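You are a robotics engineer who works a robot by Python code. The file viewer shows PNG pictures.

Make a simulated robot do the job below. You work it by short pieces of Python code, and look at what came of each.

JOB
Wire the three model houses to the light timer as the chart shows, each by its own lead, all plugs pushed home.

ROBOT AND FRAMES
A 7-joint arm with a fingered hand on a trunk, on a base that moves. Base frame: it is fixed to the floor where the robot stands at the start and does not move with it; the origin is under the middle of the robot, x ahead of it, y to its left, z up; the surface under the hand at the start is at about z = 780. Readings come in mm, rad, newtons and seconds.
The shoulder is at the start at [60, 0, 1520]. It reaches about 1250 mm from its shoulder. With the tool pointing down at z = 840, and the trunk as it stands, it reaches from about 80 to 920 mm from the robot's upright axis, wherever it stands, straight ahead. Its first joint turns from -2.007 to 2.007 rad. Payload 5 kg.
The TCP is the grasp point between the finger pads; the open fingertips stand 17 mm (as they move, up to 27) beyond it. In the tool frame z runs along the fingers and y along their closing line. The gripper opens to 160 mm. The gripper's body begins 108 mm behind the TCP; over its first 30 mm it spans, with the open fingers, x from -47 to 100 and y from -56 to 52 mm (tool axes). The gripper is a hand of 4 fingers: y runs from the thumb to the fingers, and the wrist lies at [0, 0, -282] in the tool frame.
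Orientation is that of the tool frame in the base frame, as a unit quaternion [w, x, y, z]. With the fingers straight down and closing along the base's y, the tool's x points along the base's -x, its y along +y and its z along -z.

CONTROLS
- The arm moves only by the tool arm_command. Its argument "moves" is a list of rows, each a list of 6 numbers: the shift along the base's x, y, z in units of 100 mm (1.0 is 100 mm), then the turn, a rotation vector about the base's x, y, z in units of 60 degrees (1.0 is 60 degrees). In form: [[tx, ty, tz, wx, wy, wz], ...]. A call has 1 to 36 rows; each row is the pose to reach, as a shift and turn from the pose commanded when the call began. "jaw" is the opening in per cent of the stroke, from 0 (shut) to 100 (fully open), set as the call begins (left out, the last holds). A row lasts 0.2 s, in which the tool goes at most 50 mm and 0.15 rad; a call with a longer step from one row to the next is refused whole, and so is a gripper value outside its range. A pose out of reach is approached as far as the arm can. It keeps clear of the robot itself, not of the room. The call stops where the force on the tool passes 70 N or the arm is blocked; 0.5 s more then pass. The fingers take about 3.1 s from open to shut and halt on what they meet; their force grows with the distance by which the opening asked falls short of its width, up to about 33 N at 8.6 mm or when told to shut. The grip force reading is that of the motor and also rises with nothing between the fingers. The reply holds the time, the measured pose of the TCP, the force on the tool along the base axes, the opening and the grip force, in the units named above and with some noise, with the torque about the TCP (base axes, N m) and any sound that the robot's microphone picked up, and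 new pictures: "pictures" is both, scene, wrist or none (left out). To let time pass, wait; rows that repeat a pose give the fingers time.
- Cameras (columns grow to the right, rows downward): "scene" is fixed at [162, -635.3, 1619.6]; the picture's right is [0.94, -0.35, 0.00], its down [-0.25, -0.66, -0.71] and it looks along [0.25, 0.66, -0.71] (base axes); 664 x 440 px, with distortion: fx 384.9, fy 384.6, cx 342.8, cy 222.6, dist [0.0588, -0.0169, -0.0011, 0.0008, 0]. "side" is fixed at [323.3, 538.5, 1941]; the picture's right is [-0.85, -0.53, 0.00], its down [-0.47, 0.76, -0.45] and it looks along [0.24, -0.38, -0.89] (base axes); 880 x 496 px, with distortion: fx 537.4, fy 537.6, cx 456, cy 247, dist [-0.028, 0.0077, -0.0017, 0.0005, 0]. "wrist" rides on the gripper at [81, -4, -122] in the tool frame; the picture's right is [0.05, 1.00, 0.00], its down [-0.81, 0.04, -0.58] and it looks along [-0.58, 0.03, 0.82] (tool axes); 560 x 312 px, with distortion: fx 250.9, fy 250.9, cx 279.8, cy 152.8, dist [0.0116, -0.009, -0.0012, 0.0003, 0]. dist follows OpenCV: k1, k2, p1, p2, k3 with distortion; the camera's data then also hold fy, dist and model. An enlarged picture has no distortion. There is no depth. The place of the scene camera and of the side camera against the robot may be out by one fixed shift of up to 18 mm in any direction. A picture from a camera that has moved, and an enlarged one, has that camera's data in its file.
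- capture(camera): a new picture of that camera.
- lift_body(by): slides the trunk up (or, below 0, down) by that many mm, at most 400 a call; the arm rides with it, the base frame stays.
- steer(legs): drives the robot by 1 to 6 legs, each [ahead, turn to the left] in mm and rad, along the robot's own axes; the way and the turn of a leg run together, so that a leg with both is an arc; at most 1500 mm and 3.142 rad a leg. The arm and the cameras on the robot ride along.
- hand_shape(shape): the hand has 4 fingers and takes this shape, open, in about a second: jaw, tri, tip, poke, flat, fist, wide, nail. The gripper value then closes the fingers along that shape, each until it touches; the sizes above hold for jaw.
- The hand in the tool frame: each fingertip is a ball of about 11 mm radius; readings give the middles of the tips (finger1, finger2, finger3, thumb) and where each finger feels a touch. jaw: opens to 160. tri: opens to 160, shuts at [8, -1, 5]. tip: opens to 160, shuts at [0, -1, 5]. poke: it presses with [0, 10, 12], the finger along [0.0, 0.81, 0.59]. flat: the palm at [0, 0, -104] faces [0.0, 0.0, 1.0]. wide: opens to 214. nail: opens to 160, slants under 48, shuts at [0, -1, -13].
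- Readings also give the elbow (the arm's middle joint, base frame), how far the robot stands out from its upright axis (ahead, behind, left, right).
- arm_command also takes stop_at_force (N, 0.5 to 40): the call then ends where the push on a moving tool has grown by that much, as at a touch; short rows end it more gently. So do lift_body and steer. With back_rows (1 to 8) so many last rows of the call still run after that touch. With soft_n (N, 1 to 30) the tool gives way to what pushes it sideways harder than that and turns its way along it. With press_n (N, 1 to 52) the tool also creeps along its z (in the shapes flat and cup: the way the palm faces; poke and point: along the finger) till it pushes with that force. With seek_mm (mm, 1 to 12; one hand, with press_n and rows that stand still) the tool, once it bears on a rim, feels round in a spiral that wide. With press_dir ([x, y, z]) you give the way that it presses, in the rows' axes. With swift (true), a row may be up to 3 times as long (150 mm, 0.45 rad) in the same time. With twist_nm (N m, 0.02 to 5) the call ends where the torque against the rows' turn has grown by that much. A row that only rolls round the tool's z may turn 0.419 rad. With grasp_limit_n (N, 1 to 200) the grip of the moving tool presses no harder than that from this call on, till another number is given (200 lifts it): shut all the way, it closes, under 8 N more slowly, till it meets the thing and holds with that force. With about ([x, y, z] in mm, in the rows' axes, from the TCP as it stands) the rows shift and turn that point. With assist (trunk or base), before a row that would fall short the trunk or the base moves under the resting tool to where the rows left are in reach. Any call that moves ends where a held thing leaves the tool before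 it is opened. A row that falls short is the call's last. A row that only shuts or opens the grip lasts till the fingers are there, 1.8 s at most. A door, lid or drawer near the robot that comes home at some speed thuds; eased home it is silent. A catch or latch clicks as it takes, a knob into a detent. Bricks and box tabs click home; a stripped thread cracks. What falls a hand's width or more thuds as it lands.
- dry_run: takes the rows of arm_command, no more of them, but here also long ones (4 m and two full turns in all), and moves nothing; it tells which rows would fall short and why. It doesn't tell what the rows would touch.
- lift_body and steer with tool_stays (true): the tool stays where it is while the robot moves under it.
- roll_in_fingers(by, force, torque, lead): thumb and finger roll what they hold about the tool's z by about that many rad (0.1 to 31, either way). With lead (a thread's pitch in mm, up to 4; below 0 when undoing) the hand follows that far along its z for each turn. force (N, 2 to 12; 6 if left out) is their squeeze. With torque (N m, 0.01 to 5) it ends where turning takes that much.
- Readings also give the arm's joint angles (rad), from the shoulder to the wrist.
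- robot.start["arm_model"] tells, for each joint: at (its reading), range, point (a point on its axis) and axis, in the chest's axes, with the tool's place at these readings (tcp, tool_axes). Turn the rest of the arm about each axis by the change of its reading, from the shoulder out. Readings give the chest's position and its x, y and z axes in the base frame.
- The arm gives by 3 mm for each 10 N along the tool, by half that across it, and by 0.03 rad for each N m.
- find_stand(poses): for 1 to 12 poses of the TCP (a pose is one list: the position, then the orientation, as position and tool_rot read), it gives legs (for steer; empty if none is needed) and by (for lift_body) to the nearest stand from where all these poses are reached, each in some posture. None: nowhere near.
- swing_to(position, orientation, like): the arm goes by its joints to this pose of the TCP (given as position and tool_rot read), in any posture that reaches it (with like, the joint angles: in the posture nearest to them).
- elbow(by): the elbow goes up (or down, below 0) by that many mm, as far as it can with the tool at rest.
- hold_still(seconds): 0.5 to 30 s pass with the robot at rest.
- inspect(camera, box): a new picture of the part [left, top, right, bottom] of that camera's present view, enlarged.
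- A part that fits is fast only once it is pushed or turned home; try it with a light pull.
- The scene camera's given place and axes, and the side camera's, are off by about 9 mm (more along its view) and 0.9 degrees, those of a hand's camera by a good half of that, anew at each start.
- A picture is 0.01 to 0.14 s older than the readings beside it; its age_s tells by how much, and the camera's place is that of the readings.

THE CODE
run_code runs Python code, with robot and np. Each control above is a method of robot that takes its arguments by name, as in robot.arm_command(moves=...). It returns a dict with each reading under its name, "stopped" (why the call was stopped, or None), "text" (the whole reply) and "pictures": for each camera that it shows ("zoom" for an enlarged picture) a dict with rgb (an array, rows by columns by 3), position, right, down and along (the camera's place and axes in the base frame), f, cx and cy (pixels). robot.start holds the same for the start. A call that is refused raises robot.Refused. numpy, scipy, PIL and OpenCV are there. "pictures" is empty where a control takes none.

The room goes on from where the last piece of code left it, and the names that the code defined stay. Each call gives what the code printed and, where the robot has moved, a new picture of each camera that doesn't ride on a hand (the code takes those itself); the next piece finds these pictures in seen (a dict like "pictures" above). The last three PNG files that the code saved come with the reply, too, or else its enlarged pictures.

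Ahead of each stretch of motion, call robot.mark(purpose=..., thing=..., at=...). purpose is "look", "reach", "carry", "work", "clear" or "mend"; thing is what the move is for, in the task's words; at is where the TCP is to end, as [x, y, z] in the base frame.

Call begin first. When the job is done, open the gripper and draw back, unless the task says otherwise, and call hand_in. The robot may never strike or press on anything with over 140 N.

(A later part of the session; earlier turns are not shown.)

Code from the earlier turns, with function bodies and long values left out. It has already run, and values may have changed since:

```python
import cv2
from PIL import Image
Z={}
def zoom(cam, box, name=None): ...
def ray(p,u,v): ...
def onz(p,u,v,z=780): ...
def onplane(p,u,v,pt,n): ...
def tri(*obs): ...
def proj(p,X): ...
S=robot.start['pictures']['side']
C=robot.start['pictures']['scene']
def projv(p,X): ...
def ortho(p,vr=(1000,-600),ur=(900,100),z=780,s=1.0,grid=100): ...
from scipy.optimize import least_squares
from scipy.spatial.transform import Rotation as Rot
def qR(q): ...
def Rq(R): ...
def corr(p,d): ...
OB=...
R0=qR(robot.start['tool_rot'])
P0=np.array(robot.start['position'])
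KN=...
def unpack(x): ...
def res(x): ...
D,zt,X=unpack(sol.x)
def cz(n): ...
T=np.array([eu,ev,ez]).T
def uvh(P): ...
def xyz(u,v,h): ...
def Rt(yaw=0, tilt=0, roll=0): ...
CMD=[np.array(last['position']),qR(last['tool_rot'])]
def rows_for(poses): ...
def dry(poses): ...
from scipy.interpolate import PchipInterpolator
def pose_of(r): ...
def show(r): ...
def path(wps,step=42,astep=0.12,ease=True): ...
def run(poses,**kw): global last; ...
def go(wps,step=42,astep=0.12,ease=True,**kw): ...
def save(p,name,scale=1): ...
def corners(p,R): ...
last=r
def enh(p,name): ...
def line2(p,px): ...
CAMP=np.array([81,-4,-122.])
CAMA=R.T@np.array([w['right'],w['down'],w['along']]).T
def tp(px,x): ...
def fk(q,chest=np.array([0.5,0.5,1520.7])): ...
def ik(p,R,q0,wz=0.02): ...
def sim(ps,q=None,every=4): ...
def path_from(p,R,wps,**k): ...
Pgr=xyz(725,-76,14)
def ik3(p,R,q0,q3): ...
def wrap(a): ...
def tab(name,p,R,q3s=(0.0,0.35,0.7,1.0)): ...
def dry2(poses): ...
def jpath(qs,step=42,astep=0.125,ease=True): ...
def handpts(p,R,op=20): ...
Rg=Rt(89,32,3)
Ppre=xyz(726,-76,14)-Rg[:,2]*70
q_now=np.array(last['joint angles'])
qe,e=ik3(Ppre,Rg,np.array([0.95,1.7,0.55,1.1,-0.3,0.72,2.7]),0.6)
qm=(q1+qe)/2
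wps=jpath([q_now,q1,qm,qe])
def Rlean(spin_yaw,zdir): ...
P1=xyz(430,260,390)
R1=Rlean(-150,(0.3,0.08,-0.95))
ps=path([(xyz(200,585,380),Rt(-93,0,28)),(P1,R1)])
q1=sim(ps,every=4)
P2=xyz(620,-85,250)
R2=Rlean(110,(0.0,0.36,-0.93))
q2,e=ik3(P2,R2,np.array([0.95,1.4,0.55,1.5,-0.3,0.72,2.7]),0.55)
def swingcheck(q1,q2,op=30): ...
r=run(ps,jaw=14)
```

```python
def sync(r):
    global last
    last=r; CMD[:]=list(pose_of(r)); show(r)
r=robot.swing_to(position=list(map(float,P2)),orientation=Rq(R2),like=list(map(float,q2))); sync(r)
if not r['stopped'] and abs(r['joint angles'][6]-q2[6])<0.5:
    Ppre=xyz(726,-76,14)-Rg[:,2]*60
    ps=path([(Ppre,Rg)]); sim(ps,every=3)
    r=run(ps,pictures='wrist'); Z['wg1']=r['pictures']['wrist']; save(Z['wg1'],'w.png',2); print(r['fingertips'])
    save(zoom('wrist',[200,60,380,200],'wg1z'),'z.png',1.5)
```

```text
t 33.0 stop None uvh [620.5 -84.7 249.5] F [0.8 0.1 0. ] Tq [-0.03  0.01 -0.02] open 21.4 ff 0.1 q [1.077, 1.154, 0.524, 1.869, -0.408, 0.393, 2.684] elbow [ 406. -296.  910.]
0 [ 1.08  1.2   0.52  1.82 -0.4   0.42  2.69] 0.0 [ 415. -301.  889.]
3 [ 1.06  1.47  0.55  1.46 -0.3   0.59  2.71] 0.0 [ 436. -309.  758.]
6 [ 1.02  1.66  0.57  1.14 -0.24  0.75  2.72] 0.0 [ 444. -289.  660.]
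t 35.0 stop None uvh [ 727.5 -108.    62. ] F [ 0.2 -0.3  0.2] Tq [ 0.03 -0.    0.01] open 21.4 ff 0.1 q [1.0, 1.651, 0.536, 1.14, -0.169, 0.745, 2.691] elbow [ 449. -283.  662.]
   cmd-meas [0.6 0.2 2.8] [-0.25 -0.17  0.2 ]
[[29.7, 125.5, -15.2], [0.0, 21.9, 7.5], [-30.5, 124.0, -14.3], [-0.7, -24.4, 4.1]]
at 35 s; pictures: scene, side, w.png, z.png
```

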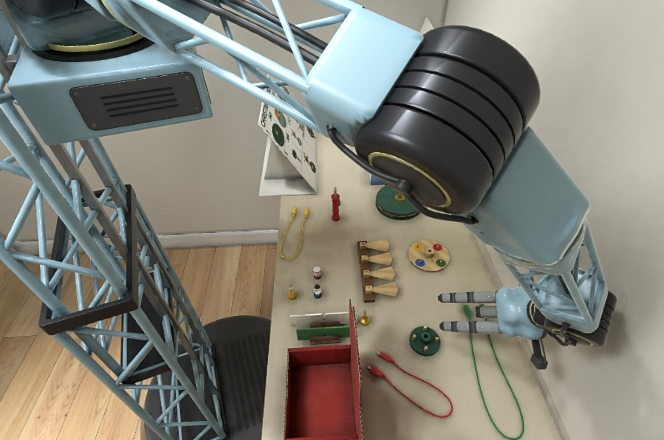

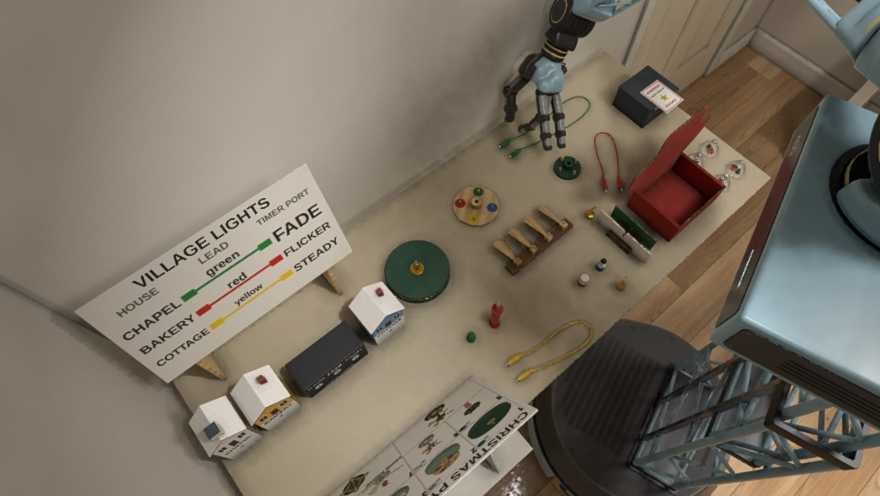

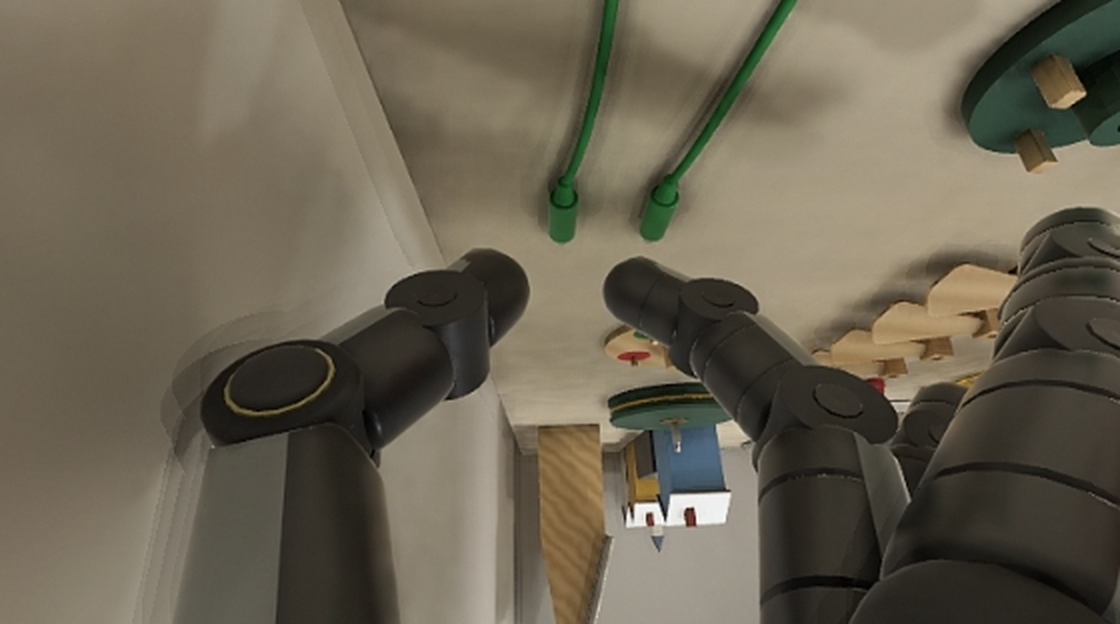

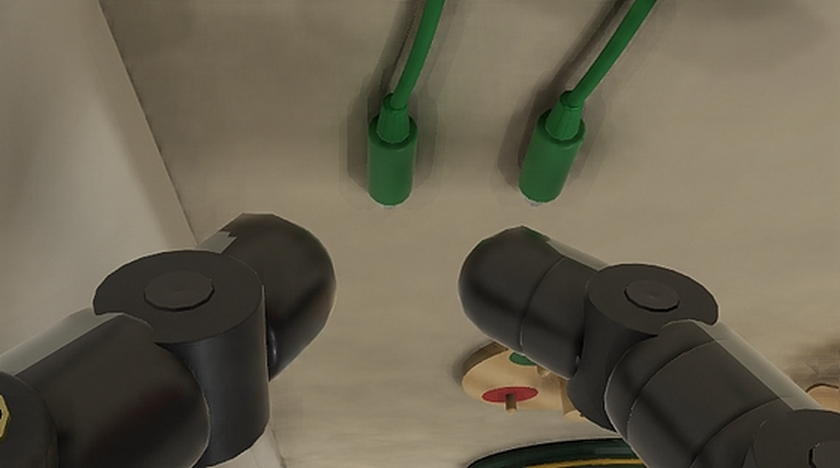

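```python
def meanread(n=8):
    P=[];Q=[];F=[];J=[]
    for i in range(n):
        r=robot.capture(camera='wrist')
        if 'position' not in r: break
        P.append(r['position']);Q.append(Rot.from_matrix(qR(r['tool_rot'])));F.append(r['fingertips'])
    if not P: return None,r
    return (np.mean(P,0),Rot.concatenate(Q).mean().as_matrix(),np.mean(F,0),np.std(P,0)),r
m,r=meanread(); print(r.keys(), r['text'], m)
print([robot.capture(camera='wrist')['pictures']['wrist']['position'] for i in range(3)])
a=zoom('wrist',[235,85,335,165],'wg1t'); save(a,'z.png',2)
print({k:v for k,v in a.items() if k!='rgb'})
```

```text
dict_keys(['stopped', 'text', 'taken', 'pictures']) taken None
[array([ 627.5, -448.3,  901.8]), array([ 627.5, -448.3,  901.8]), array([ 627.5, -448.3,  901.8])]
{'position': array([ 627.5, -448.3,  901.8]), 'right': array([-0.96,  0.27,  0.03]), 'down': array([0.13, 0.36, 0.92]), 'along': array([ 0.24,  0.89, -0.38]), 'f': 979.8, 'cx': 259.7, 'cy': 264.1, 'age_s': 0.036}
at 35 s; pictures: z.png
```

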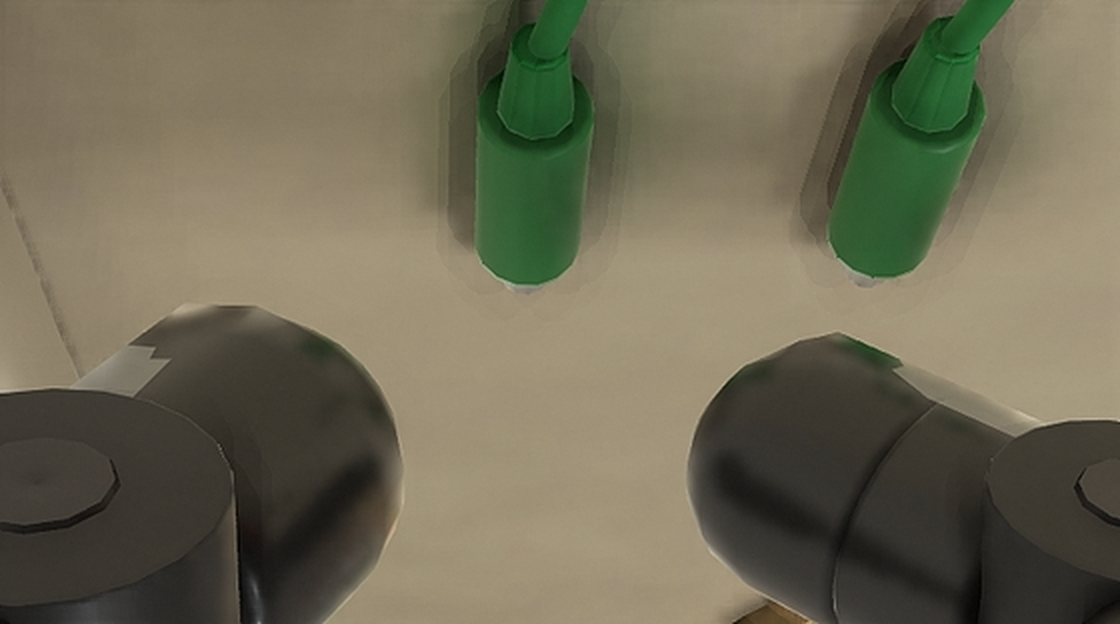

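```python
def conefit(p,pts):
    ds=np.array([ray(p,u,v)[1] for u,v in pts]); x=np.linalg.lstsq(ds,np.ones(len(ds)),rcond=None)[0]
    c=1/np.linalg.norm(x); return x*c,np.arccos(c)
a=Z['wg1t']; p,R=pose_of(last)
fa=conefit(a,np.array([(835,333),(790,343),(740,367),(705,410),(688,465),(692,510),(712,553),(750,585)])/2)
ta=conefit(a,np.array([(257,305),(305,325),(345,352),(385,400),(402,450),(403,490),(392,540),(368,585)])/2)
print(np.sin(fa[1])*154,np.sin(ta[1])*151, proj(a,a['position']+fa[0]*100)*2,proj(a,a['position']+ta[0]*100)*2)
print(R.T@(a['position']-p), (R.T@np.array([a['right'],a['down'],a['along']]).T).round(4))
# nominal camera in the tool frame: mean over pictures
acc=[]
for nm,rd in (('wg1',last),):
    pass
w0=robot.start['pictures']['wrist']; print(R0.T@(w0['position']-P0),(R0.T@np.array([w0['right'],w0['down'],w0['along']]).T).round(4))
pf,Rf,_=fk(last['joint angles'],np.array(last['chest position'])); print('fk',pf-p,Rf.T@(a['position']-pf))
print('cmd',CMD[1].T@(a['position']-CMD[0]))
```

```text
10.64609545352016 13.31164858031854 [825.84 473.31] [228.22 480.04]
[  80.08   -4.11 -123.34] [[ 0.05 -0.81 -0.58]
 [ 1.    0.04  0.03]
 [-0.   -0.58  0.82]]
[  83.01   -3.69 -122.41] [[ 0.05 -0.81 -0.58]
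 [ 1.    0.04  0.03]
 [ 0.   -0.58  0.82]]
fk [ 0.2  -0.14  1.05] [  80.73   -4.26 -122.31]
cmd [  82.19   -3.51 -120.76]
at 35 s; pictures: none, as the robot has not moved
```

```python
np.set_printoptions(precision=3,suppress=True)
pf,Rf,_=fk(last['joint angles'],np.array(last['chest position']))
A1=Rf.T@np.array([a['right'],a['down'],a['along']]).T; A0=R0.T@np.array([w0['right'],w0['down'],w0['along']]).T; print(A1,A0,CAMA)
U_,_,Vt=np.linalg.svd(A1+A0+CAMA); CAMA=U_@Vt
# all wrist pictures: tool pose back from the given camera pose (joint readings); then refit
def toolof(pic):
    A=np.array([pic['right'],pic['down'],pic['along']]).T; U_,_,Vt=np.linalg.svd(A); Rw=U_@Vt@CAMA.T
    return np.array(pic['position'])-Rw@CAMP,Rw
OB2={k:list(v) for k,v in OB.items()}
Z['ww3']=Z['w3']; 
OB2['steeple']+= [('w1',391/2,500/2),('wg1',658/2,552/2)]
OB2['steady']=[('w3',38/2,52/2),('w5',719/2,120/2),('s_timer',609,260),('s_st2',381,143)]
OB2['fade']=[('w3',101/2,176/2),('w5',730/2,72/2),('s_timer',509,339),('s_st2',336,180)]
OB2['flicker']=[('w3',155/2,274/2),('w5',742/2,18/2),('s_timer',406,417),('s_st2',290,217)]
OB2['g2r']=[('s_g',366,176),('wg1t',537/2,110/2)]
OB2['g1r']=[('s_g',481,281),('wg1t',931/2,103/2)]
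OB2['y1']+=[('w5',492/2,344/2)]
OB2['spike']+=[('wg1',679/2,451/2)]
names=list(OB2)
X0=np.array([tri(*[(cz(a_) if a_[0]!='w' else Z[a_],u,v) for a_,u,v in OB2[n]])[0] for n in names])
wkeys={'w_mid':0,'w1':1,'w3':2,'w5':3,'wg1':4,'wg1t':4}
ftt=np.array(last['fingertips']); ftt[1]=[0,21.4,7.2]; ftt[3]=[-0.4,-24.4,4.1]
aT=dict(Z['wg1t']); aT.update(position=CAMP,right=CAMA[:,0],down=CAMA[:,1],along=CAMA[:,2])
def unpack(x): return {'s':x[0:6],'c':x[6:12],'w':x[12:18]},x[18],x[19:49].reshape(5,6),x[49:].reshape(-1,3)
def res(x):
    D,z_,E,X=unpack(x); r=[]; cache={}
    def cam(a):
        if a not in cache: cache[a]=corr(Z[a],D[a[0]]+(E[wkeys[a]] if a[0]=='w' else 0))
        return cache[a]
    for n,P in zip(names,X):
        for a,u,v in OB2[n]:
            p=cam(a); dist=np.linalg.norm(P-p['position'])
            r+=list((proj(p,P)-[u,v])*dist/p['f']/max(0.6,dist/p['f']*0.8))
        if n in('r1','r2','g1','g2','y1','y2','g1r','g2r'): r.append((P[2]-z_-7)/0.7)
    for P,a,u,v in KN:
        p=cam(a); dist=np.linalg.norm(P-p['position']); r+=list((proj(p,P)-[u,v])*dist/p['f']/4)
    p=corr(aT,D['w'])
    r+=list((proj(p,ftt[1])-[825.8/2,473.3/2])*152/p['f']/0.6)+list((proj(p,ftt[3])-[232/2,478/2])*152/p['f']/0.8)
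    r+=list(D['s'][:3]/9)+list(D['c'][:3]/9)+list(D['w'][:3]/3)+list(D['s'][3:]/.6)+list(D['c'][3:]/.6)+list(D['w'][3:]/.35)
    r+=list((E[:,:3]/1.2).ravel())+list((E[:,3:]/0.15).ravel())
    r.append((z_-780)/8)
    return np.array(r)
sol=least_squares(res,np.r_[D['s'],D['c'],np.zeros(6),778,np.zeros(30),X0.ravel()],loss='soft_l1')
D2,zt2,E,X=unpack(sol.x); np.set_printoptions(precision=2,suppress=True); print(D2,zt2,sol.cost,E)
for n,P in zip(names,X): print(n,uvh(P))
print(proj(aT,ftt[1])*2,proj(aT,ftt[3])*2,proj(corr(aT,D2['w']),ftt[1])*2,proj(corr(aT,D2['w']),ftt[3])*2)
```

```text
[[ 0.053 -0.814 -0.579]
 [ 0.999  0.041  0.033]
 [-0.003 -0.579  0.815]] [[ 0.049 -0.815 -0.578]
 [ 0.999  0.041  0.027]
 [ 0.002 -0.578  0.816]] [[ 0.052 -0.815 -0.577]
 [ 0.999  0.041  0.032]
 [-0.003 -0.578  0.816]]
{'s': array([ 0.22, -9.65,  9.94, -0.91,  0.33, -0.07]), 'c': array([ 7.44, -6.36, -4.72, -0.9 ,  0.15,  0.81]), 'w': array([-2.79, -2.94, -2.82,  0.23,  0.03,  0.42])} 778.2880436754954 37.26928408378234 [[ 0.14  0.85 -0.34 -0.26 -0.02  0.08]
 [ 1.01 -1.83  0.74  0.18  0.12  0.  ]
 [-0.89  0.46 -0.58 -0.   -0.06 -0.04]
 [ 0.08 -0.56 -0.25  0.11  0.02  0.01]
 [ 0.5  -0.28 -0.22 -0.02  0.03  0.01]]
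r1 [ 450.43 -159.11    6.78]
r2 [ 426.05 -191.22    6.79]
hub [ 565.29 -137.96   26.13]
g1 [685.96 -43.91   6.72]
g2 [725.77 -44.03   7.01]
y2 [296.02 335.3    7.12]
y1 [256.69 340.71   6.83]
col [382.53 285.09 129.21]
spike [589.3  338.33  61.08]
wd [634.36 115.2   24.54]
v1 [450.29 149.82  27.73]
v2 [450.4  100.55  26.79]
v3 [450.12  50.78  27.28]
v4 [449.39  -1.39  29.04]
drum [320.11  66.6   36.51]
tn [423.47 411.03 265.7 ]
tf [445.65 837.46 260.04]
ln [270.58 423.17   1.58]
steeple [518.97 839.   196.3 ]
steady [511.11 569.24  35.35]
fade [512.26 615.98  32.72]
flicker [511.92 662.58  34.75]
g2r [725.02 -79.89   6.99]
g1r [684.98 -79.6    6.9 ]
[789.26 429.08] [195.21 429.84] [817.94 473.55] [235.72 479.48]
at 35 s; pictures: none, as the robot has not moved
```

```python
D=D2
def cz(n): return corr(Z[n],D[n[0]])
Sc=corr(S,D['s']); Cc=corr(C,D['c'])
sg=cz('s_g'); print('front',uvh(onz(sg,283,232,zt+7)),'rear',uvh(onz(sg,366,176,zt+7)),'tip',uvh(onz(sg,251,253,zt+7)),'relief end',uvh(onz(sg,397,156,zt+7)))
sm=cz('s_mid'); print('pegs',[uvh(onz(sm,*px,zt+22)).round(0) for px in [(224,168),(287,181),(213,217),(278,231)]])
PP=np.array([0,-1.2,5.6])
def at(u,v,h,R,pt=PP): return xyz(u,v,h)-R@pt
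Rg=Rt(89,32,4.5)
off=CMD[0]-(pose_of(last)[0]+pf)/2; print('off',T.T@off)
OFF=np.array([0,0,2.0])
robot.mark(purpose='reach',thing='green lead',at=list(map(float,at(725.2,-74.6,12,Rg))))
r=go([(at(725.2,-78,30,Rg)+OFF,Rg),(at(725.2,-74.6,19,Rg)+OFF,Rg)],step=16,jaw=13)
r=go([(at(725.2,-74.6,8,Rg)+OFF,Rg)],step=2.5,ease=False,stop_at_force=3,pictures='wrist'); print(r['text'])
save(zoom('wrist',[235,100,335,180],'wg2t'),'z.png',2); save(zoom('side',[480,110,600,190],'s_g2'),'z2.png')
```

```text
front [725.83 -53.65   7.  ] rear [724.91 -79.93   7.  ] tip [726.3  -43.71   7.  ] relief end [724.37 -89.63   7.  ]
pegs [array([ 590., -142.,   22.]), array([ 560., -163.,   22.]), array([ 570., -113.,   22.]), array([ 540., -134.,   22.])]
off [0.44 0.22 2.29]
t 36.4 stop None uvh [723.2 -77.8  24.1] F [ 0.1  0.7 -0.1] Tq [-0.01 -0.01 -0.01] open 19.8 ff 0.1 q [0.953, 1.721, 0.531, 1.075, -0.164, 0.745, 2.702] elbow [ 460. -261.  629.]
   cmd-meas [1.1 0.3 1.7] [-0.35 -0.01  0.17]
t 37.4 stop stopped in row 3: the force on the tool changed by as much as was asked; the commanded pose now lies on the row's line, as far along as the tool got uvh [724.7 -80.4  23.7] F [-0.2 -0.5  0.4] Tq [ 0.02 -0.02  0.01] open 20.6 ff 0.1 q [0.951, 1.724, 0.529, 1.072, -0.162, 0.745, 2.698] elbow [ 459. -262.  626.]
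   cmd-meas [0. 0. 0.] [0. 0. 0.]
time: 37.4
position: [668.1, -292.1, 802.1]
tool_rot: [0.204, -0.552, 0.785, 0.192]
wrist_force: [-0.3, -0.4, 0.4]
torque: [0.01, -0.02, 0.01]
opening: 20.6
finger_force: 0.1
shape: tip
fingertips: [[29.7, 125.5, -15.2], [0.5, 20.0, 6.3], [-30.5, 124.0, -14.3], [0.0, -23.9, 3.5]]
joint angles: [0.951, 1.724, 0.529, 1.072, -0.162, 0.745, 2.698]
elbow: [360.2, -386.0, 1404.1]
joints allow a turn about the tool's z of: [0.698, -2.269]
trunk travel left (down, up): [-874.0, 116.0]
robot x, y, heading: [3.4, -1.6, -0.001]
stands out: [742.0, 310.0, 350.0, 506.0]
chest position: [-0.6, -0.3, 1518.8]
chest axes: [[1.0, 0.0, 0.0], [0.0, 1.0, 0.0001], [0.0, -0.0001, 1.0]]
stopped in row 3: the force on the tool changed by as much as was asked; the commanded pose now lies on the row's line, as far along as the tool got
at 37 s; pictures: scene, side, z.png, z2.png
```

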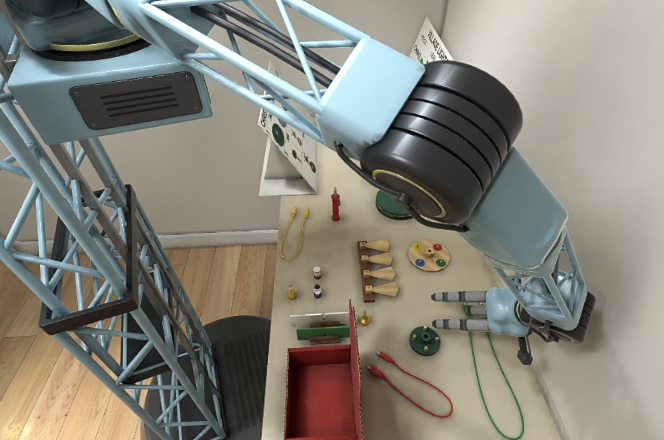

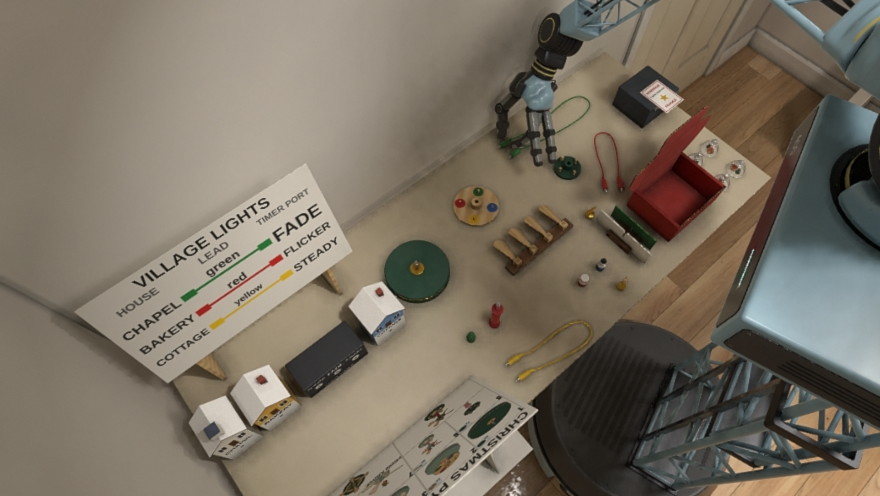

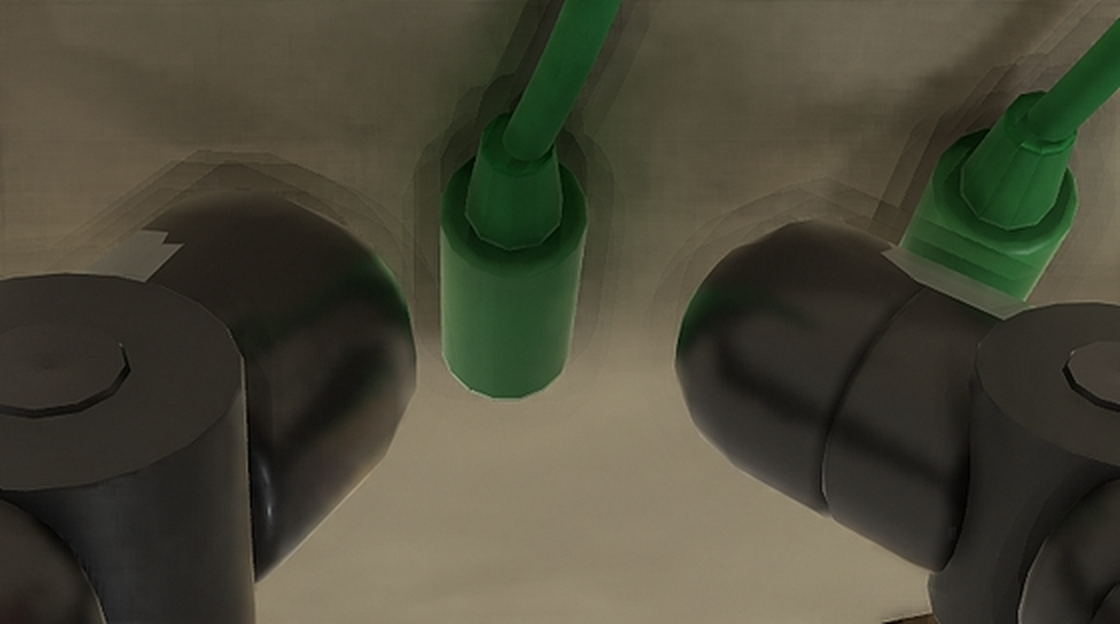

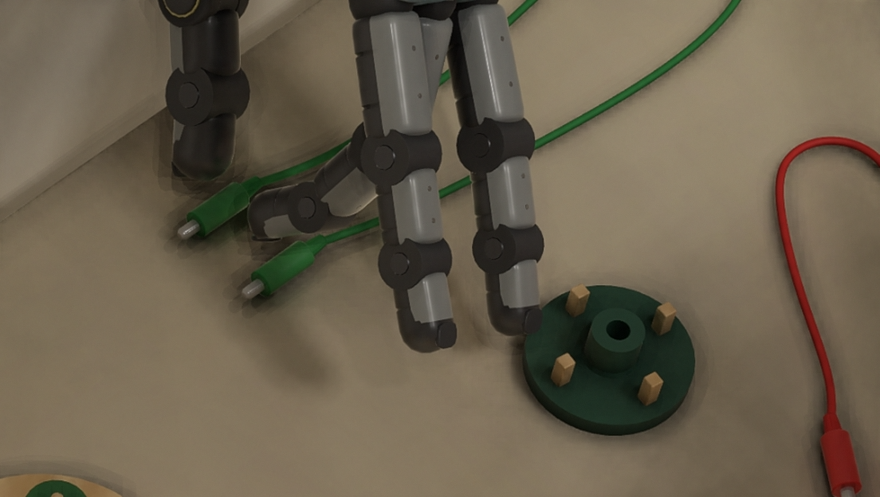

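```python
def wcam(pic):
    q=dict(pic); q.update(position=CAMP,right=CAMA[:,0],down=CAMA[:,1],along=CAMA[:,2]); return corr(q,D['w'])
def toolpose(r=None):
    r=r or last; p,R=pose_of(r); pf,Rf,_=fk(r['joint angles'],np.array(r['chest position']))
    return (p+pf)/2, Rot.from_matrix([R,Rf]).mean().as_matrix()
def cmask(rgb,col):
    x=rgb.astype(float)+1; r,g,b=x[...,0],x[...,1],x[...,2]
    if col=='green': s=(g-r)/(g+r)-0.17
    if col=='red': s=(r-g)/(g+r)-0.3
    if col=='yellow': s=(np.minimum(r,g*1.3)-b)/(r+b)-0.4
    return s
def circ(c,ax,rad,n=48):
    a=np.cross(ax,[0.1,1,0.2]); a/=np.linalg.norm(a); b=np.cross(ax,a); t=np.linspace(0,2*np.pi,n,endpoint=False)
    return c+rad*(np.outer(np.cos(t),a)+np.outer(np.sin(t),b))
def pj(p,X): return np.array(projv(p,np.asarray(X,float))).T.astype(float) if False else _pj(p,np.asarray(X,float))
def _pj(p,X):
    d=X-np.array(p['position']); z=d@np.array(p['along'])
    x=d@np.array(p['right'])/z; y=d@np.array(p['down'])/z
    if p.get('dist') is not None:
        k1,k2,p1,p2,k3=p['dist']; r2=x*x+y*y; s=1+k1*r2+k2*r2*r2
        x,y=x*s+2*p1*x*y+p2*(r2+2*x*x), y*s+p1*(r2+2*y*y)+2*p2*x*y
    return np.stack([p['cx']+p['f']*x,p['cy']+p.get('fy',p['f'])*y],-1)
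BL,BR,PL=26.0,6.0,10.0
def drawplug(p,rear,ax,name,scale=2,extra=None):
    im=cv2.resize(p['rgb'],None,fx=scale,fy=scale,interpolation=cv2.INTER_CUBIC)
    for c,rad in ((rear,BR),(rear+ax*BL,BR),(rear+ax*(BL+PL-2.5),2.5),(rear-ax*10,3.0)):
        q=(pj(p,circ(c,ax,rad))+0.5)*scale-0.5; cv2.polylines(im,[np.round(q*8).astype(np.int32)],True,(255,0,255),1,cv2.LINE_AA,3)
    for X in (extra or []):
        q=(pj(p,X)+0.5)*scale-0.5; cv2.drawMarker(im,tuple(int(round(v)) for v in q),(0,255,255),cv2.MARKER_CROSS,14,1)
    Image.fromarray(im).save(name)
def hulldist(hull,pts):
    a=hull; b=np.roll(hull,-1,0); e=b-a; n=np.stack([e[:,1],-e[:,0]],1); n/=np.linalg.norm(n,axis=1)[:,None]+1e-12
    if np.mean(np.sum((a-a.mean(0))*n,1))<0: n=-n
    return np.max(pts@n.T-np.sum(a*n,1),1)
def silh(p,rear,ax):
    q=np.r_[pj(p,circ(rear,ax,BR)),pj(p,circ(rear+ax*BL,ax,BR))]
    idx=cv2.convexHull(q.astype(np.float32),returnPoints=False).ravel(); return q[idx]
def edges(p,col):
    s=cv2.GaussianBlur(cmask(p['rgb'],col),(0,0),0.8); s4=cv2.resize(s,None,fx=4,fy=4,interpolation=cv2.INTER_LINEAR)
    cs,_=cv2.findContours((s4>0).astype(np.uint8),cv2.RETR_LIST,cv2.CHAIN_APPROX_NONE)
    cs=[c[:,0,:] for c in cs if len(c)>60]
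    return ((np.concatenate(cs)+0.5)/4-0.5)[::3]
def fitplug(views,col,rear0,ax0,sig_ax=10.,sig_p=8.,gate=(8,4,2,1.5),prior=None):
    ax0=np.array(ax0,float); ax0/=np.linalg.norm(ax0); e1=np.cross(ax0,[0.13,0.97,0.2]); e1/=np.linalg.norm(e1); e2=np.cross(ax0,e1)
    def un(x):
        a=ax0+x[3]*e1+x[4]*e2; return np.array(rear0)+x[:3],a/np.linalg.norm(a)
    Es=[edges(p,col) for p in views]; x=np.zeros(5)
    for g in gate:
        sel=[]
        for p,E in zip(views,Es):
            mm=np.linalg.norm(un(x)[0]-p['position'])/p['f']; d=hulldist(silh(p,*un(x)),E)*mm
            sel.append((E[np.abs(d)<max(g*0.3,mm*1.2)],mm))
        def f(x):
            r,a=un(x)
            out=[hulldist(silh(p,r,a),E)*mm/0.25 for p,(E,mm) in zip(views,sel) if len(E)]+[x[:3]/sig_p,x[3:]/np.radians(sig_ax)]
            if prior: out.append(prior(r,a))
            return np.concatenate(out)
        s=least_squares(f,x,loss='cauchy',x_scale=[1,1,1,.03,.03]); x=s.x
    return (*un(x),[len(e) for e,_ in sel],float(np.median(np.abs(s.fun))*0.25))
p,R=toolpose(); w=wcam(Z['wg2t'])
rear0=R.T@(xyz(725,-80,7)-p); ax0=R.T@(T@np.array([0.02,1,0]))
rear,ax,n,e=fitplug([w],'green',rear0,ax0,sig_ax=0.3); print(rear0,rear,ax,n,e,uvh(p+R@rear),T.T@R@ax)
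drawplug(w,rear,ax,'z.png',extra=[PP])
for t,rr in ((last['fingertips'][3],13.3),(last['fingertips'][1],11),(last['fingertips'][0],11)): print(uvh(p+R@np.array(t)),rr)
```

```text
[ 9.1  -2.47 13.54] [-7.77 -2.46 48.11] [-0.96  0.03  0.29] [229] 0.11743284281679789 [724.09 -47.24 -13.14] [0.   0.96 0.27]
[747.44 -78.12  18.66] 13.3
[703.5  -76.17  19.42] 11
[ 597.81 -110.24   30.12] 11
at 37 s; pictures: z.png
```

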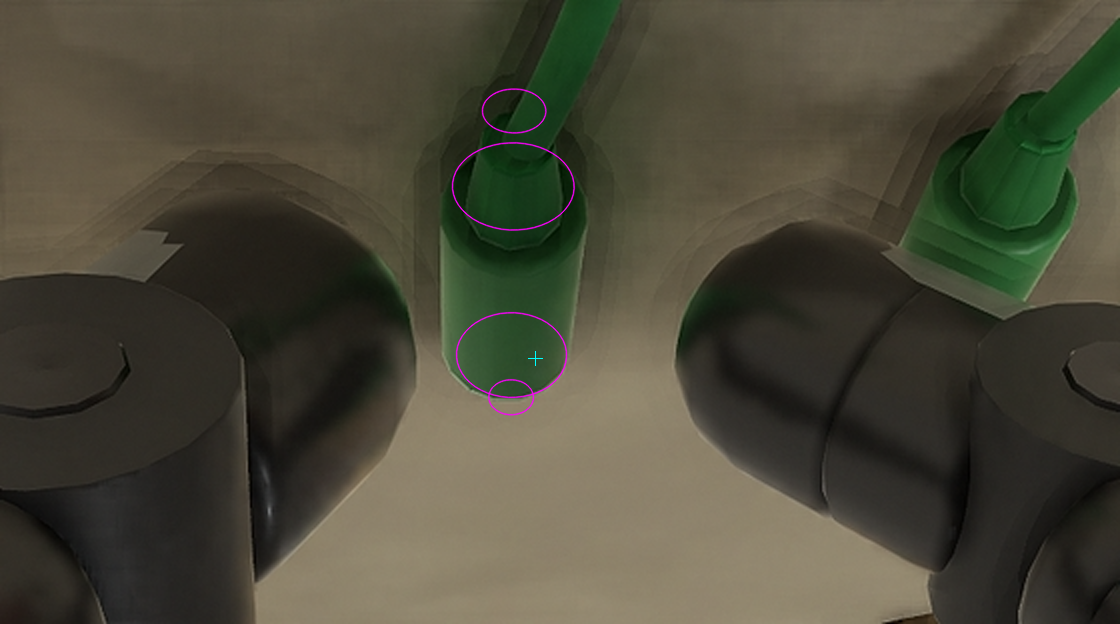

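```python
from scipy.ndimage import map_coordinates
def fitpts(views,rear0,ax0,sig_ax=10.,sig_p=8.,prior=None,sig=0.15):
    ax0=np.array(ax0,float); ax0/=np.linalg.norm(ax0); e1=np.cross(ax0,[0.13,0.97,0.2]) if abs(ax0[1])<0.8 else np.cross(ax0,[1,0,0]); e1/=np.linalg.norm(e1); e2=np.cross(ax0,e1)
    def un(x):
        a=ax0+x[3]*e1+x[4]*e2; return np.array(rear0)+x[:3],a/np.linalg.norm(a)
    def f(x):
        r,a=un(x); out=[]
        for p,E in views:
            mm=np.linalg.norm(r-p['position'])/p['f']; out.append(hulldist(silh(p,r,a),np.array(E,float))*mm/max(sig,mm*0.7))
        out+=[x[:3]/sig_p,x[3:]/np.radians(sig_ax)]
        if prior: out.append(prior(r,a))
        return np.concatenate(out)
    s=least_squares(f,np.zeros(5),loss='soft_l1',x_scale=[1,1,1,.03,.03],diff_step=None)
    return (*un(s.x),np.abs(s.fun).round(1))
E=(np.array([(441,215),(441,350),(587,215),(571,345),(508,400),(470,391),(548,386),(455,178),(574,178)])+0.5)/2-0.5
rear,ax,e=fitpts([(w,E)],rear0,ax0,sig_ax=0.3); print(rear0,rear,ax,e,uvh(p+R@rear),T.T@R@ax)
drawplug(w,rear,ax,'z.png',extra=[PP])
s2=cz('s_g2')
print('side: rear',uvh(onz(s2,240,194,zt+7)),'front',uvh(onz(s2,199,224,zt+7)),'finger2 tip',uvh(onz(s2,268,219,zt+19)),'thumb',uvh(onz(s2,203,156,zt+19)))
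```

```text
[ 9.1  -2.47 13.54] [ 5.35 -2.95 19.22] [-0.84  0.    0.54] [0.8 0.5 0.1 1.5 0.6 0.2 0.  0.6 0.2 0.5 0.1 0.7 0.2 0.4] [725.38 -73.8    4.17] [ 0.02  1.   -0.  ]
side: rear [725.21 -78.63   7.  ] front [725.12 -54.68   7.  ] finger2 tip [702.23 -71.59  19.  ] thumb [743.97 -73.24  19.  ]
at 37 s; pictures: z.png
```

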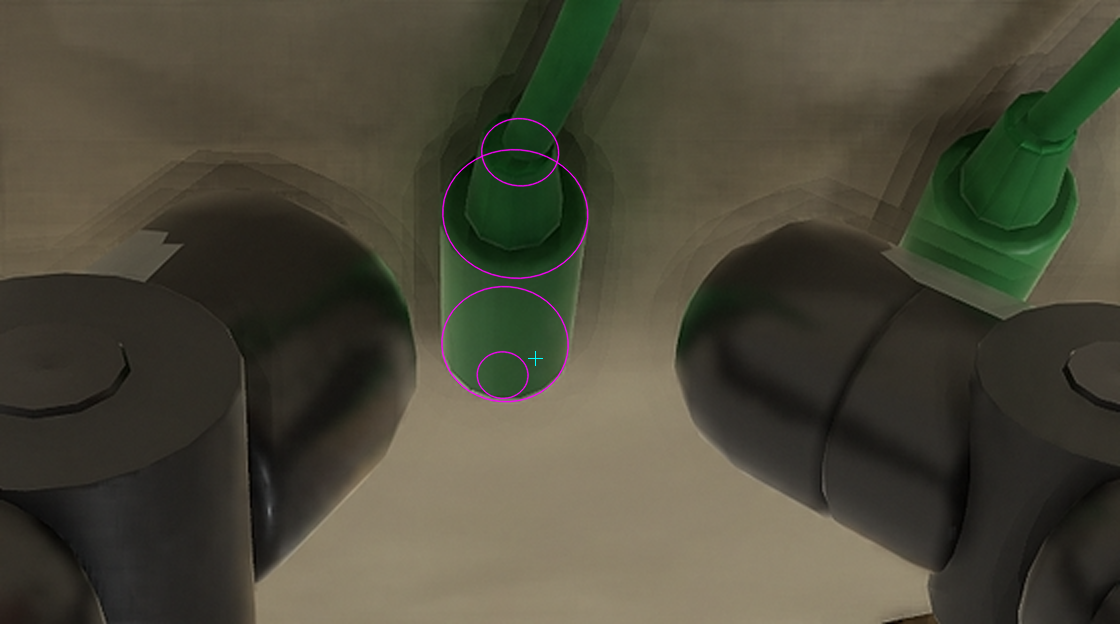

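```python
Rg2=Rt(89,32,3.3)
p0=CMD[0]+CMD[1]@PP
tgt=p0-Rg2@PP+T@np.array([0.8,1.0,0])
robot.mark(purpose='reach',thing='green lead',at=list(map(float,tgt-[0,0,4])))
r=run([(tgt,Rg2),(tgt,Rg2)],press_n=4,press_dir=[0,0,-1]); print(r['fingertips'],r.get('touch'),r['text'].split('\n')[-1])
p,R=toolpose(); print([uvh(p+R@np.array(t)).round(1) for t in r['fingertips']])
save(zoom('wrist',[235,100,335,180],'wg3t'),'z.png',2)
```

```text
t 38.1 stop None uvh [724.1 -79.2  23.5] F [ 1.2 -0.1  3.8] Tq [-0.03 -0.09 -0.02] open 20.6 ff 0.1 q [0.955, 1.717, 0.529, 1.093, -0.166, 0.712, 2.693] elbow [ 459. -262.  631.]
   cmd-meas [0. 0. 0.] [0. 0. 0.]
[[29.7, 125.5, -15.2], [0.5, 20.0, 6.3], [-30.5, 124.0, -14.3], [0.0, -23.9, 3.5]] [None, None, None, [8.0, -25.5, 18.7]] chest axes: [[1.0, 0.0, 0.0], [0.0, 1.0, 0.0002], [0.0, -0.0002, 1.0]]
[array([ 598.1, -109.6,   27.9]), array([703.9, -75.5,  18.8]), array([602.4, -58. ,  58.6]), array([747.9, -77.4,  18.9])]
at 38 s; pictures: scene, side, z.png
```

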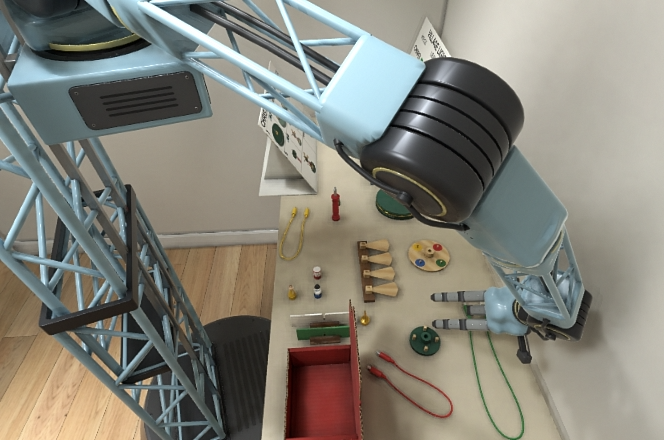

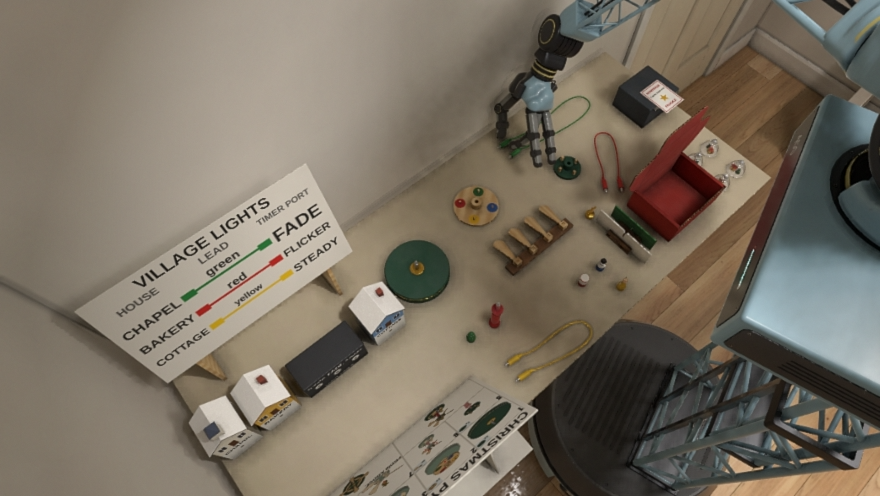

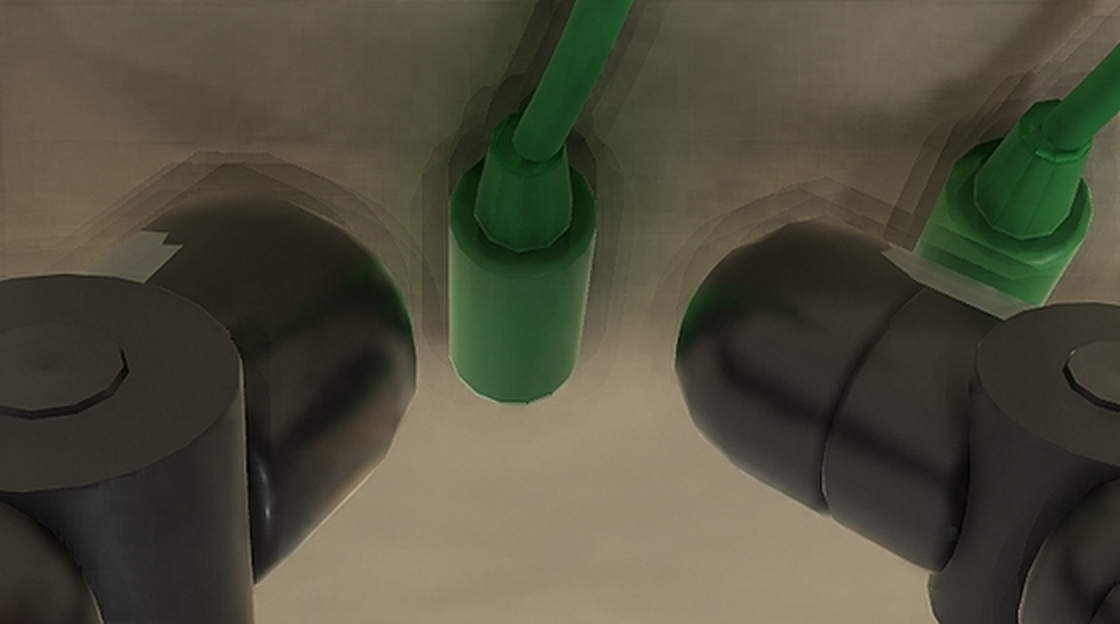

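```python
Rg3=Rt(89,32,0.8)
nail=np.array([8,-25.5,18.7])
p0=CMD[0]+CMD[1]@nail
tgt=p0-Rg3@nail+T@np.array([0.5,0.5,-0.8])
r=run([(tgt,Rg3),(tgt,Rg3)],press_n=3,press_dir=[0,0,-1]); print(r['fingertips'],r.get('touch'))
r=run([tuple(CMD)],jaw=0,grasp_limit_n=8,press_n=3,press_dir=[0,0,-1]); print(r['text'])
p,R=toolpose(); print([uvh(p+R@np.array(t)).round(1) for t in r['fingertips']])
save(zoom('wrist',[235,100,335,180],'wg4t'),'z.png',2); save(zoom('side',[480,110,600,190],'s_g2'),'z2.png')
```

```text
t 38.9 stop None uvh [723.4 -77.9  21.5] F [-0.   0.4  4. ] Tq [ 0.02 -0.12 -0.01] open 19.8 ff 0.1 q [0.979, 1.717, 0.543, 1.124, -0.171, 0.668, 2.651] elbow [ 451. -271.  632.]
   cmd-meas [0. 0. 0.] [0. 0. 0.]
[[29.7, 125.5, -15.2], [0.5, 20.0, 6.3], [-30.5, 124.0, -14.3], [0.0, -23.9, 3.5]] [None, None, None, [8.6, -25.1, 18.8]]
t 40.4 stop None uvh [722.9 -77.6  22. ] F [-0.7  0.1  4.4] Tq [ 0.01  0.03 -0.02] open 0.8 ff 5.4 q [0.979, 1.717, 0.543, 1.122, -0.169, 0.672, 2.653] elbow [ 451. -271.  632.]
   cmd-meas [0. 0. 0.] [0. 0. 0.]
time: 40.4
position: [667.2, -288.9, 800.4]
tool_rot: [0.221, -0.563, 0.778, 0.169]
wrist_force: [-0.6, 0.3, 4.4]
torque: [0.02, 0.02, -0.02]
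opening: 0.8
finger_force: 5.4
shape: tip
fingertips: [[30.0, 115.2, -7.1], [0.3, 8.2, 5.0], [-29.5, 114.4, -5.9], [0.2, -12.9, 3.3]]
touch: [-, [3.5, 1.8, 10.1], -, [2.5, -4.2, 9.3]]
joint angles: [0.979, 1.717, 0.543, 1.122, -0.169, 0.672, 2.653]
elbow: [350.4, -392.7, 1410.4]
joints allow a turn about the tool's z of: [0.873, -2.269]
trunk travel left (down, up): [-874.0, 116.0]
robot x, y, heading: [3.4, -1.6, -0.001]
stands out: [733.0, 310.0, 350.0, 507.0]
chest position: [-0.7, -0.2, 1518.8]
chest axes: [[1.0, 0.0, 0.0001], [0.0, 1.0, 0.0], [-0.0001, 0.0, 1.0]]
[array([ 607.5, -105.6,   14. ]), array([715. , -75.4,  18. ]), array([609.4, -54.7,  44.8]), array([736.1, -76.5,  19.2])]
at 40 s; pictures: scene, side, z.png, z2.png
```

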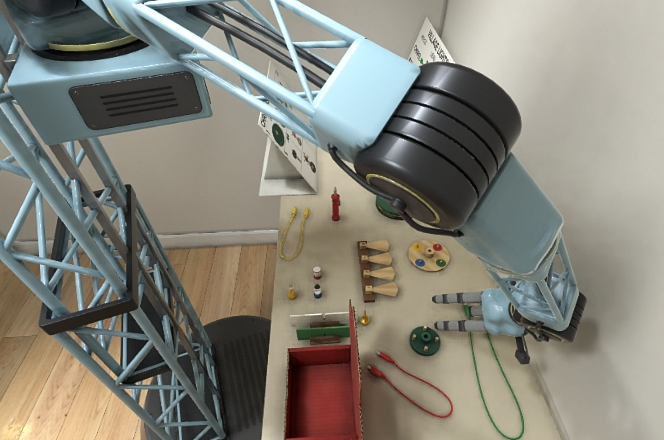

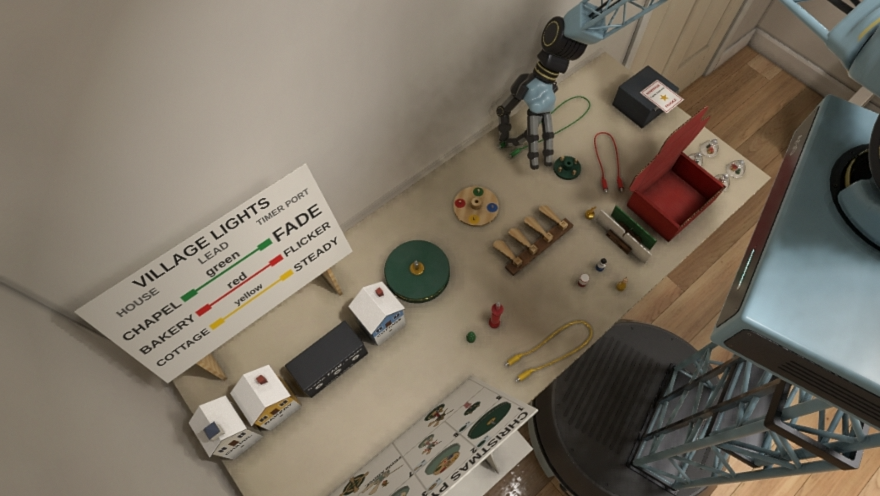

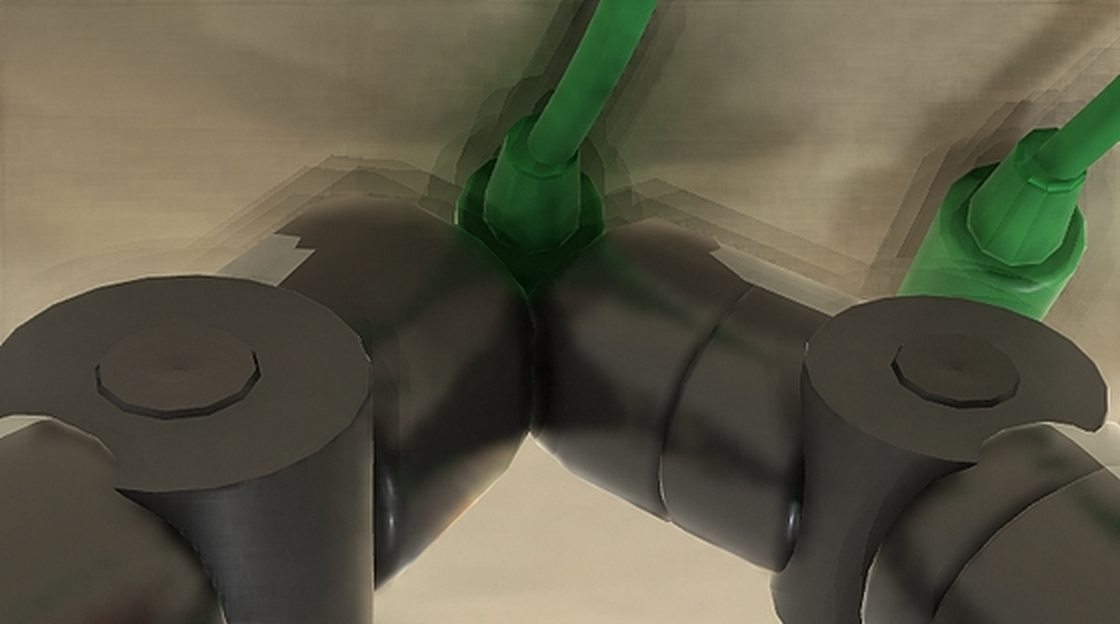

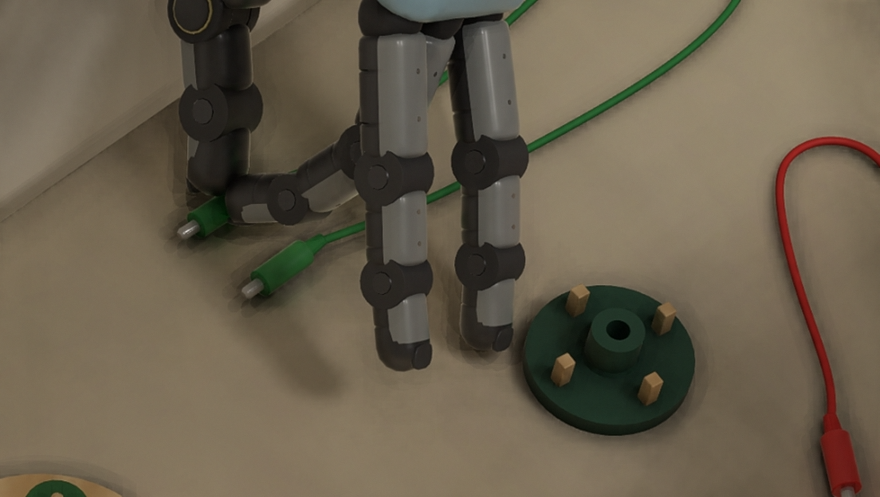

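```python
Rn=Rt(89,10,0)
tgt=xyz(682,-85,72)
robot.mark(purpose='mend',thing='green lead',at=list(map(float,tgt)))
r=go([(CMD[0]+np.array([0,0,22]),Rt(89,28,2)),(tgt,Rn)],step=25,jaw=14,grasp_limit_n=200)
r=robot.hand_shape(shape='nail'); last=r; print(r['fingertips'])
tgt=xyz(725,-78,48)
robot.mark(purpose='reach',thing='green lead',at=list(map(float,xyz(725,-74,4))))
r=run([tuple(CMD)],jaw=14); print(r['fingertips'],r['opening'])
save(zoom('wrist',[140,60,420,260],'wn1'),'z.png',2); save(zoom('scene',[420,250,560,370],'c_n1'),'z2.png'); save(zoom('side',[470,70,600,180],'s_n1'),'z3.png')
```

```text
t 41.9 stop None uvh [683.3 -82.7  71.6] F [ 0.2 -0.3  0.9] Tq [-0.   -0.05  0.01] open 22.8 ff 0.0 q [0.648, 1.4, 0.141, 1.529, 0.099, 0.264, 2.745] elbow [ 529. -144.  785.]
   cmd-meas [-1.3 -2.3  0.4] [0.23 0.07 0.1 ]
[[29.8, 124.8, -14.7], [-0.4, 89.0, 7.1], [-30.7, 123.7, -15.0], [-0.6, -88.6, 6.1]]
t 46.3 stop None uvh [683.5 -83.   71.6] F [ 0.8 -0.3 -0.4] Tq [-0.01 -0.    0.02] open 21.2 ff 0.0 q [0.644, 1.4, 0.14, 1.527, 0.099, 0.267, 2.749] elbow [ 530. -143.  789.]
   cmd-meas [-1.5 -2.   0.4] [ 0.36 -0.13  0.25]
[[29.8, 124.8, -14.7], [-0.1, 21.2, -12.2], [-30.7, 123.7, -15.0], [0.3, -24.1, -14.2]] 21.2
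at 46 s; pictures: scene, side, z.png, z2.png, z3.png
```

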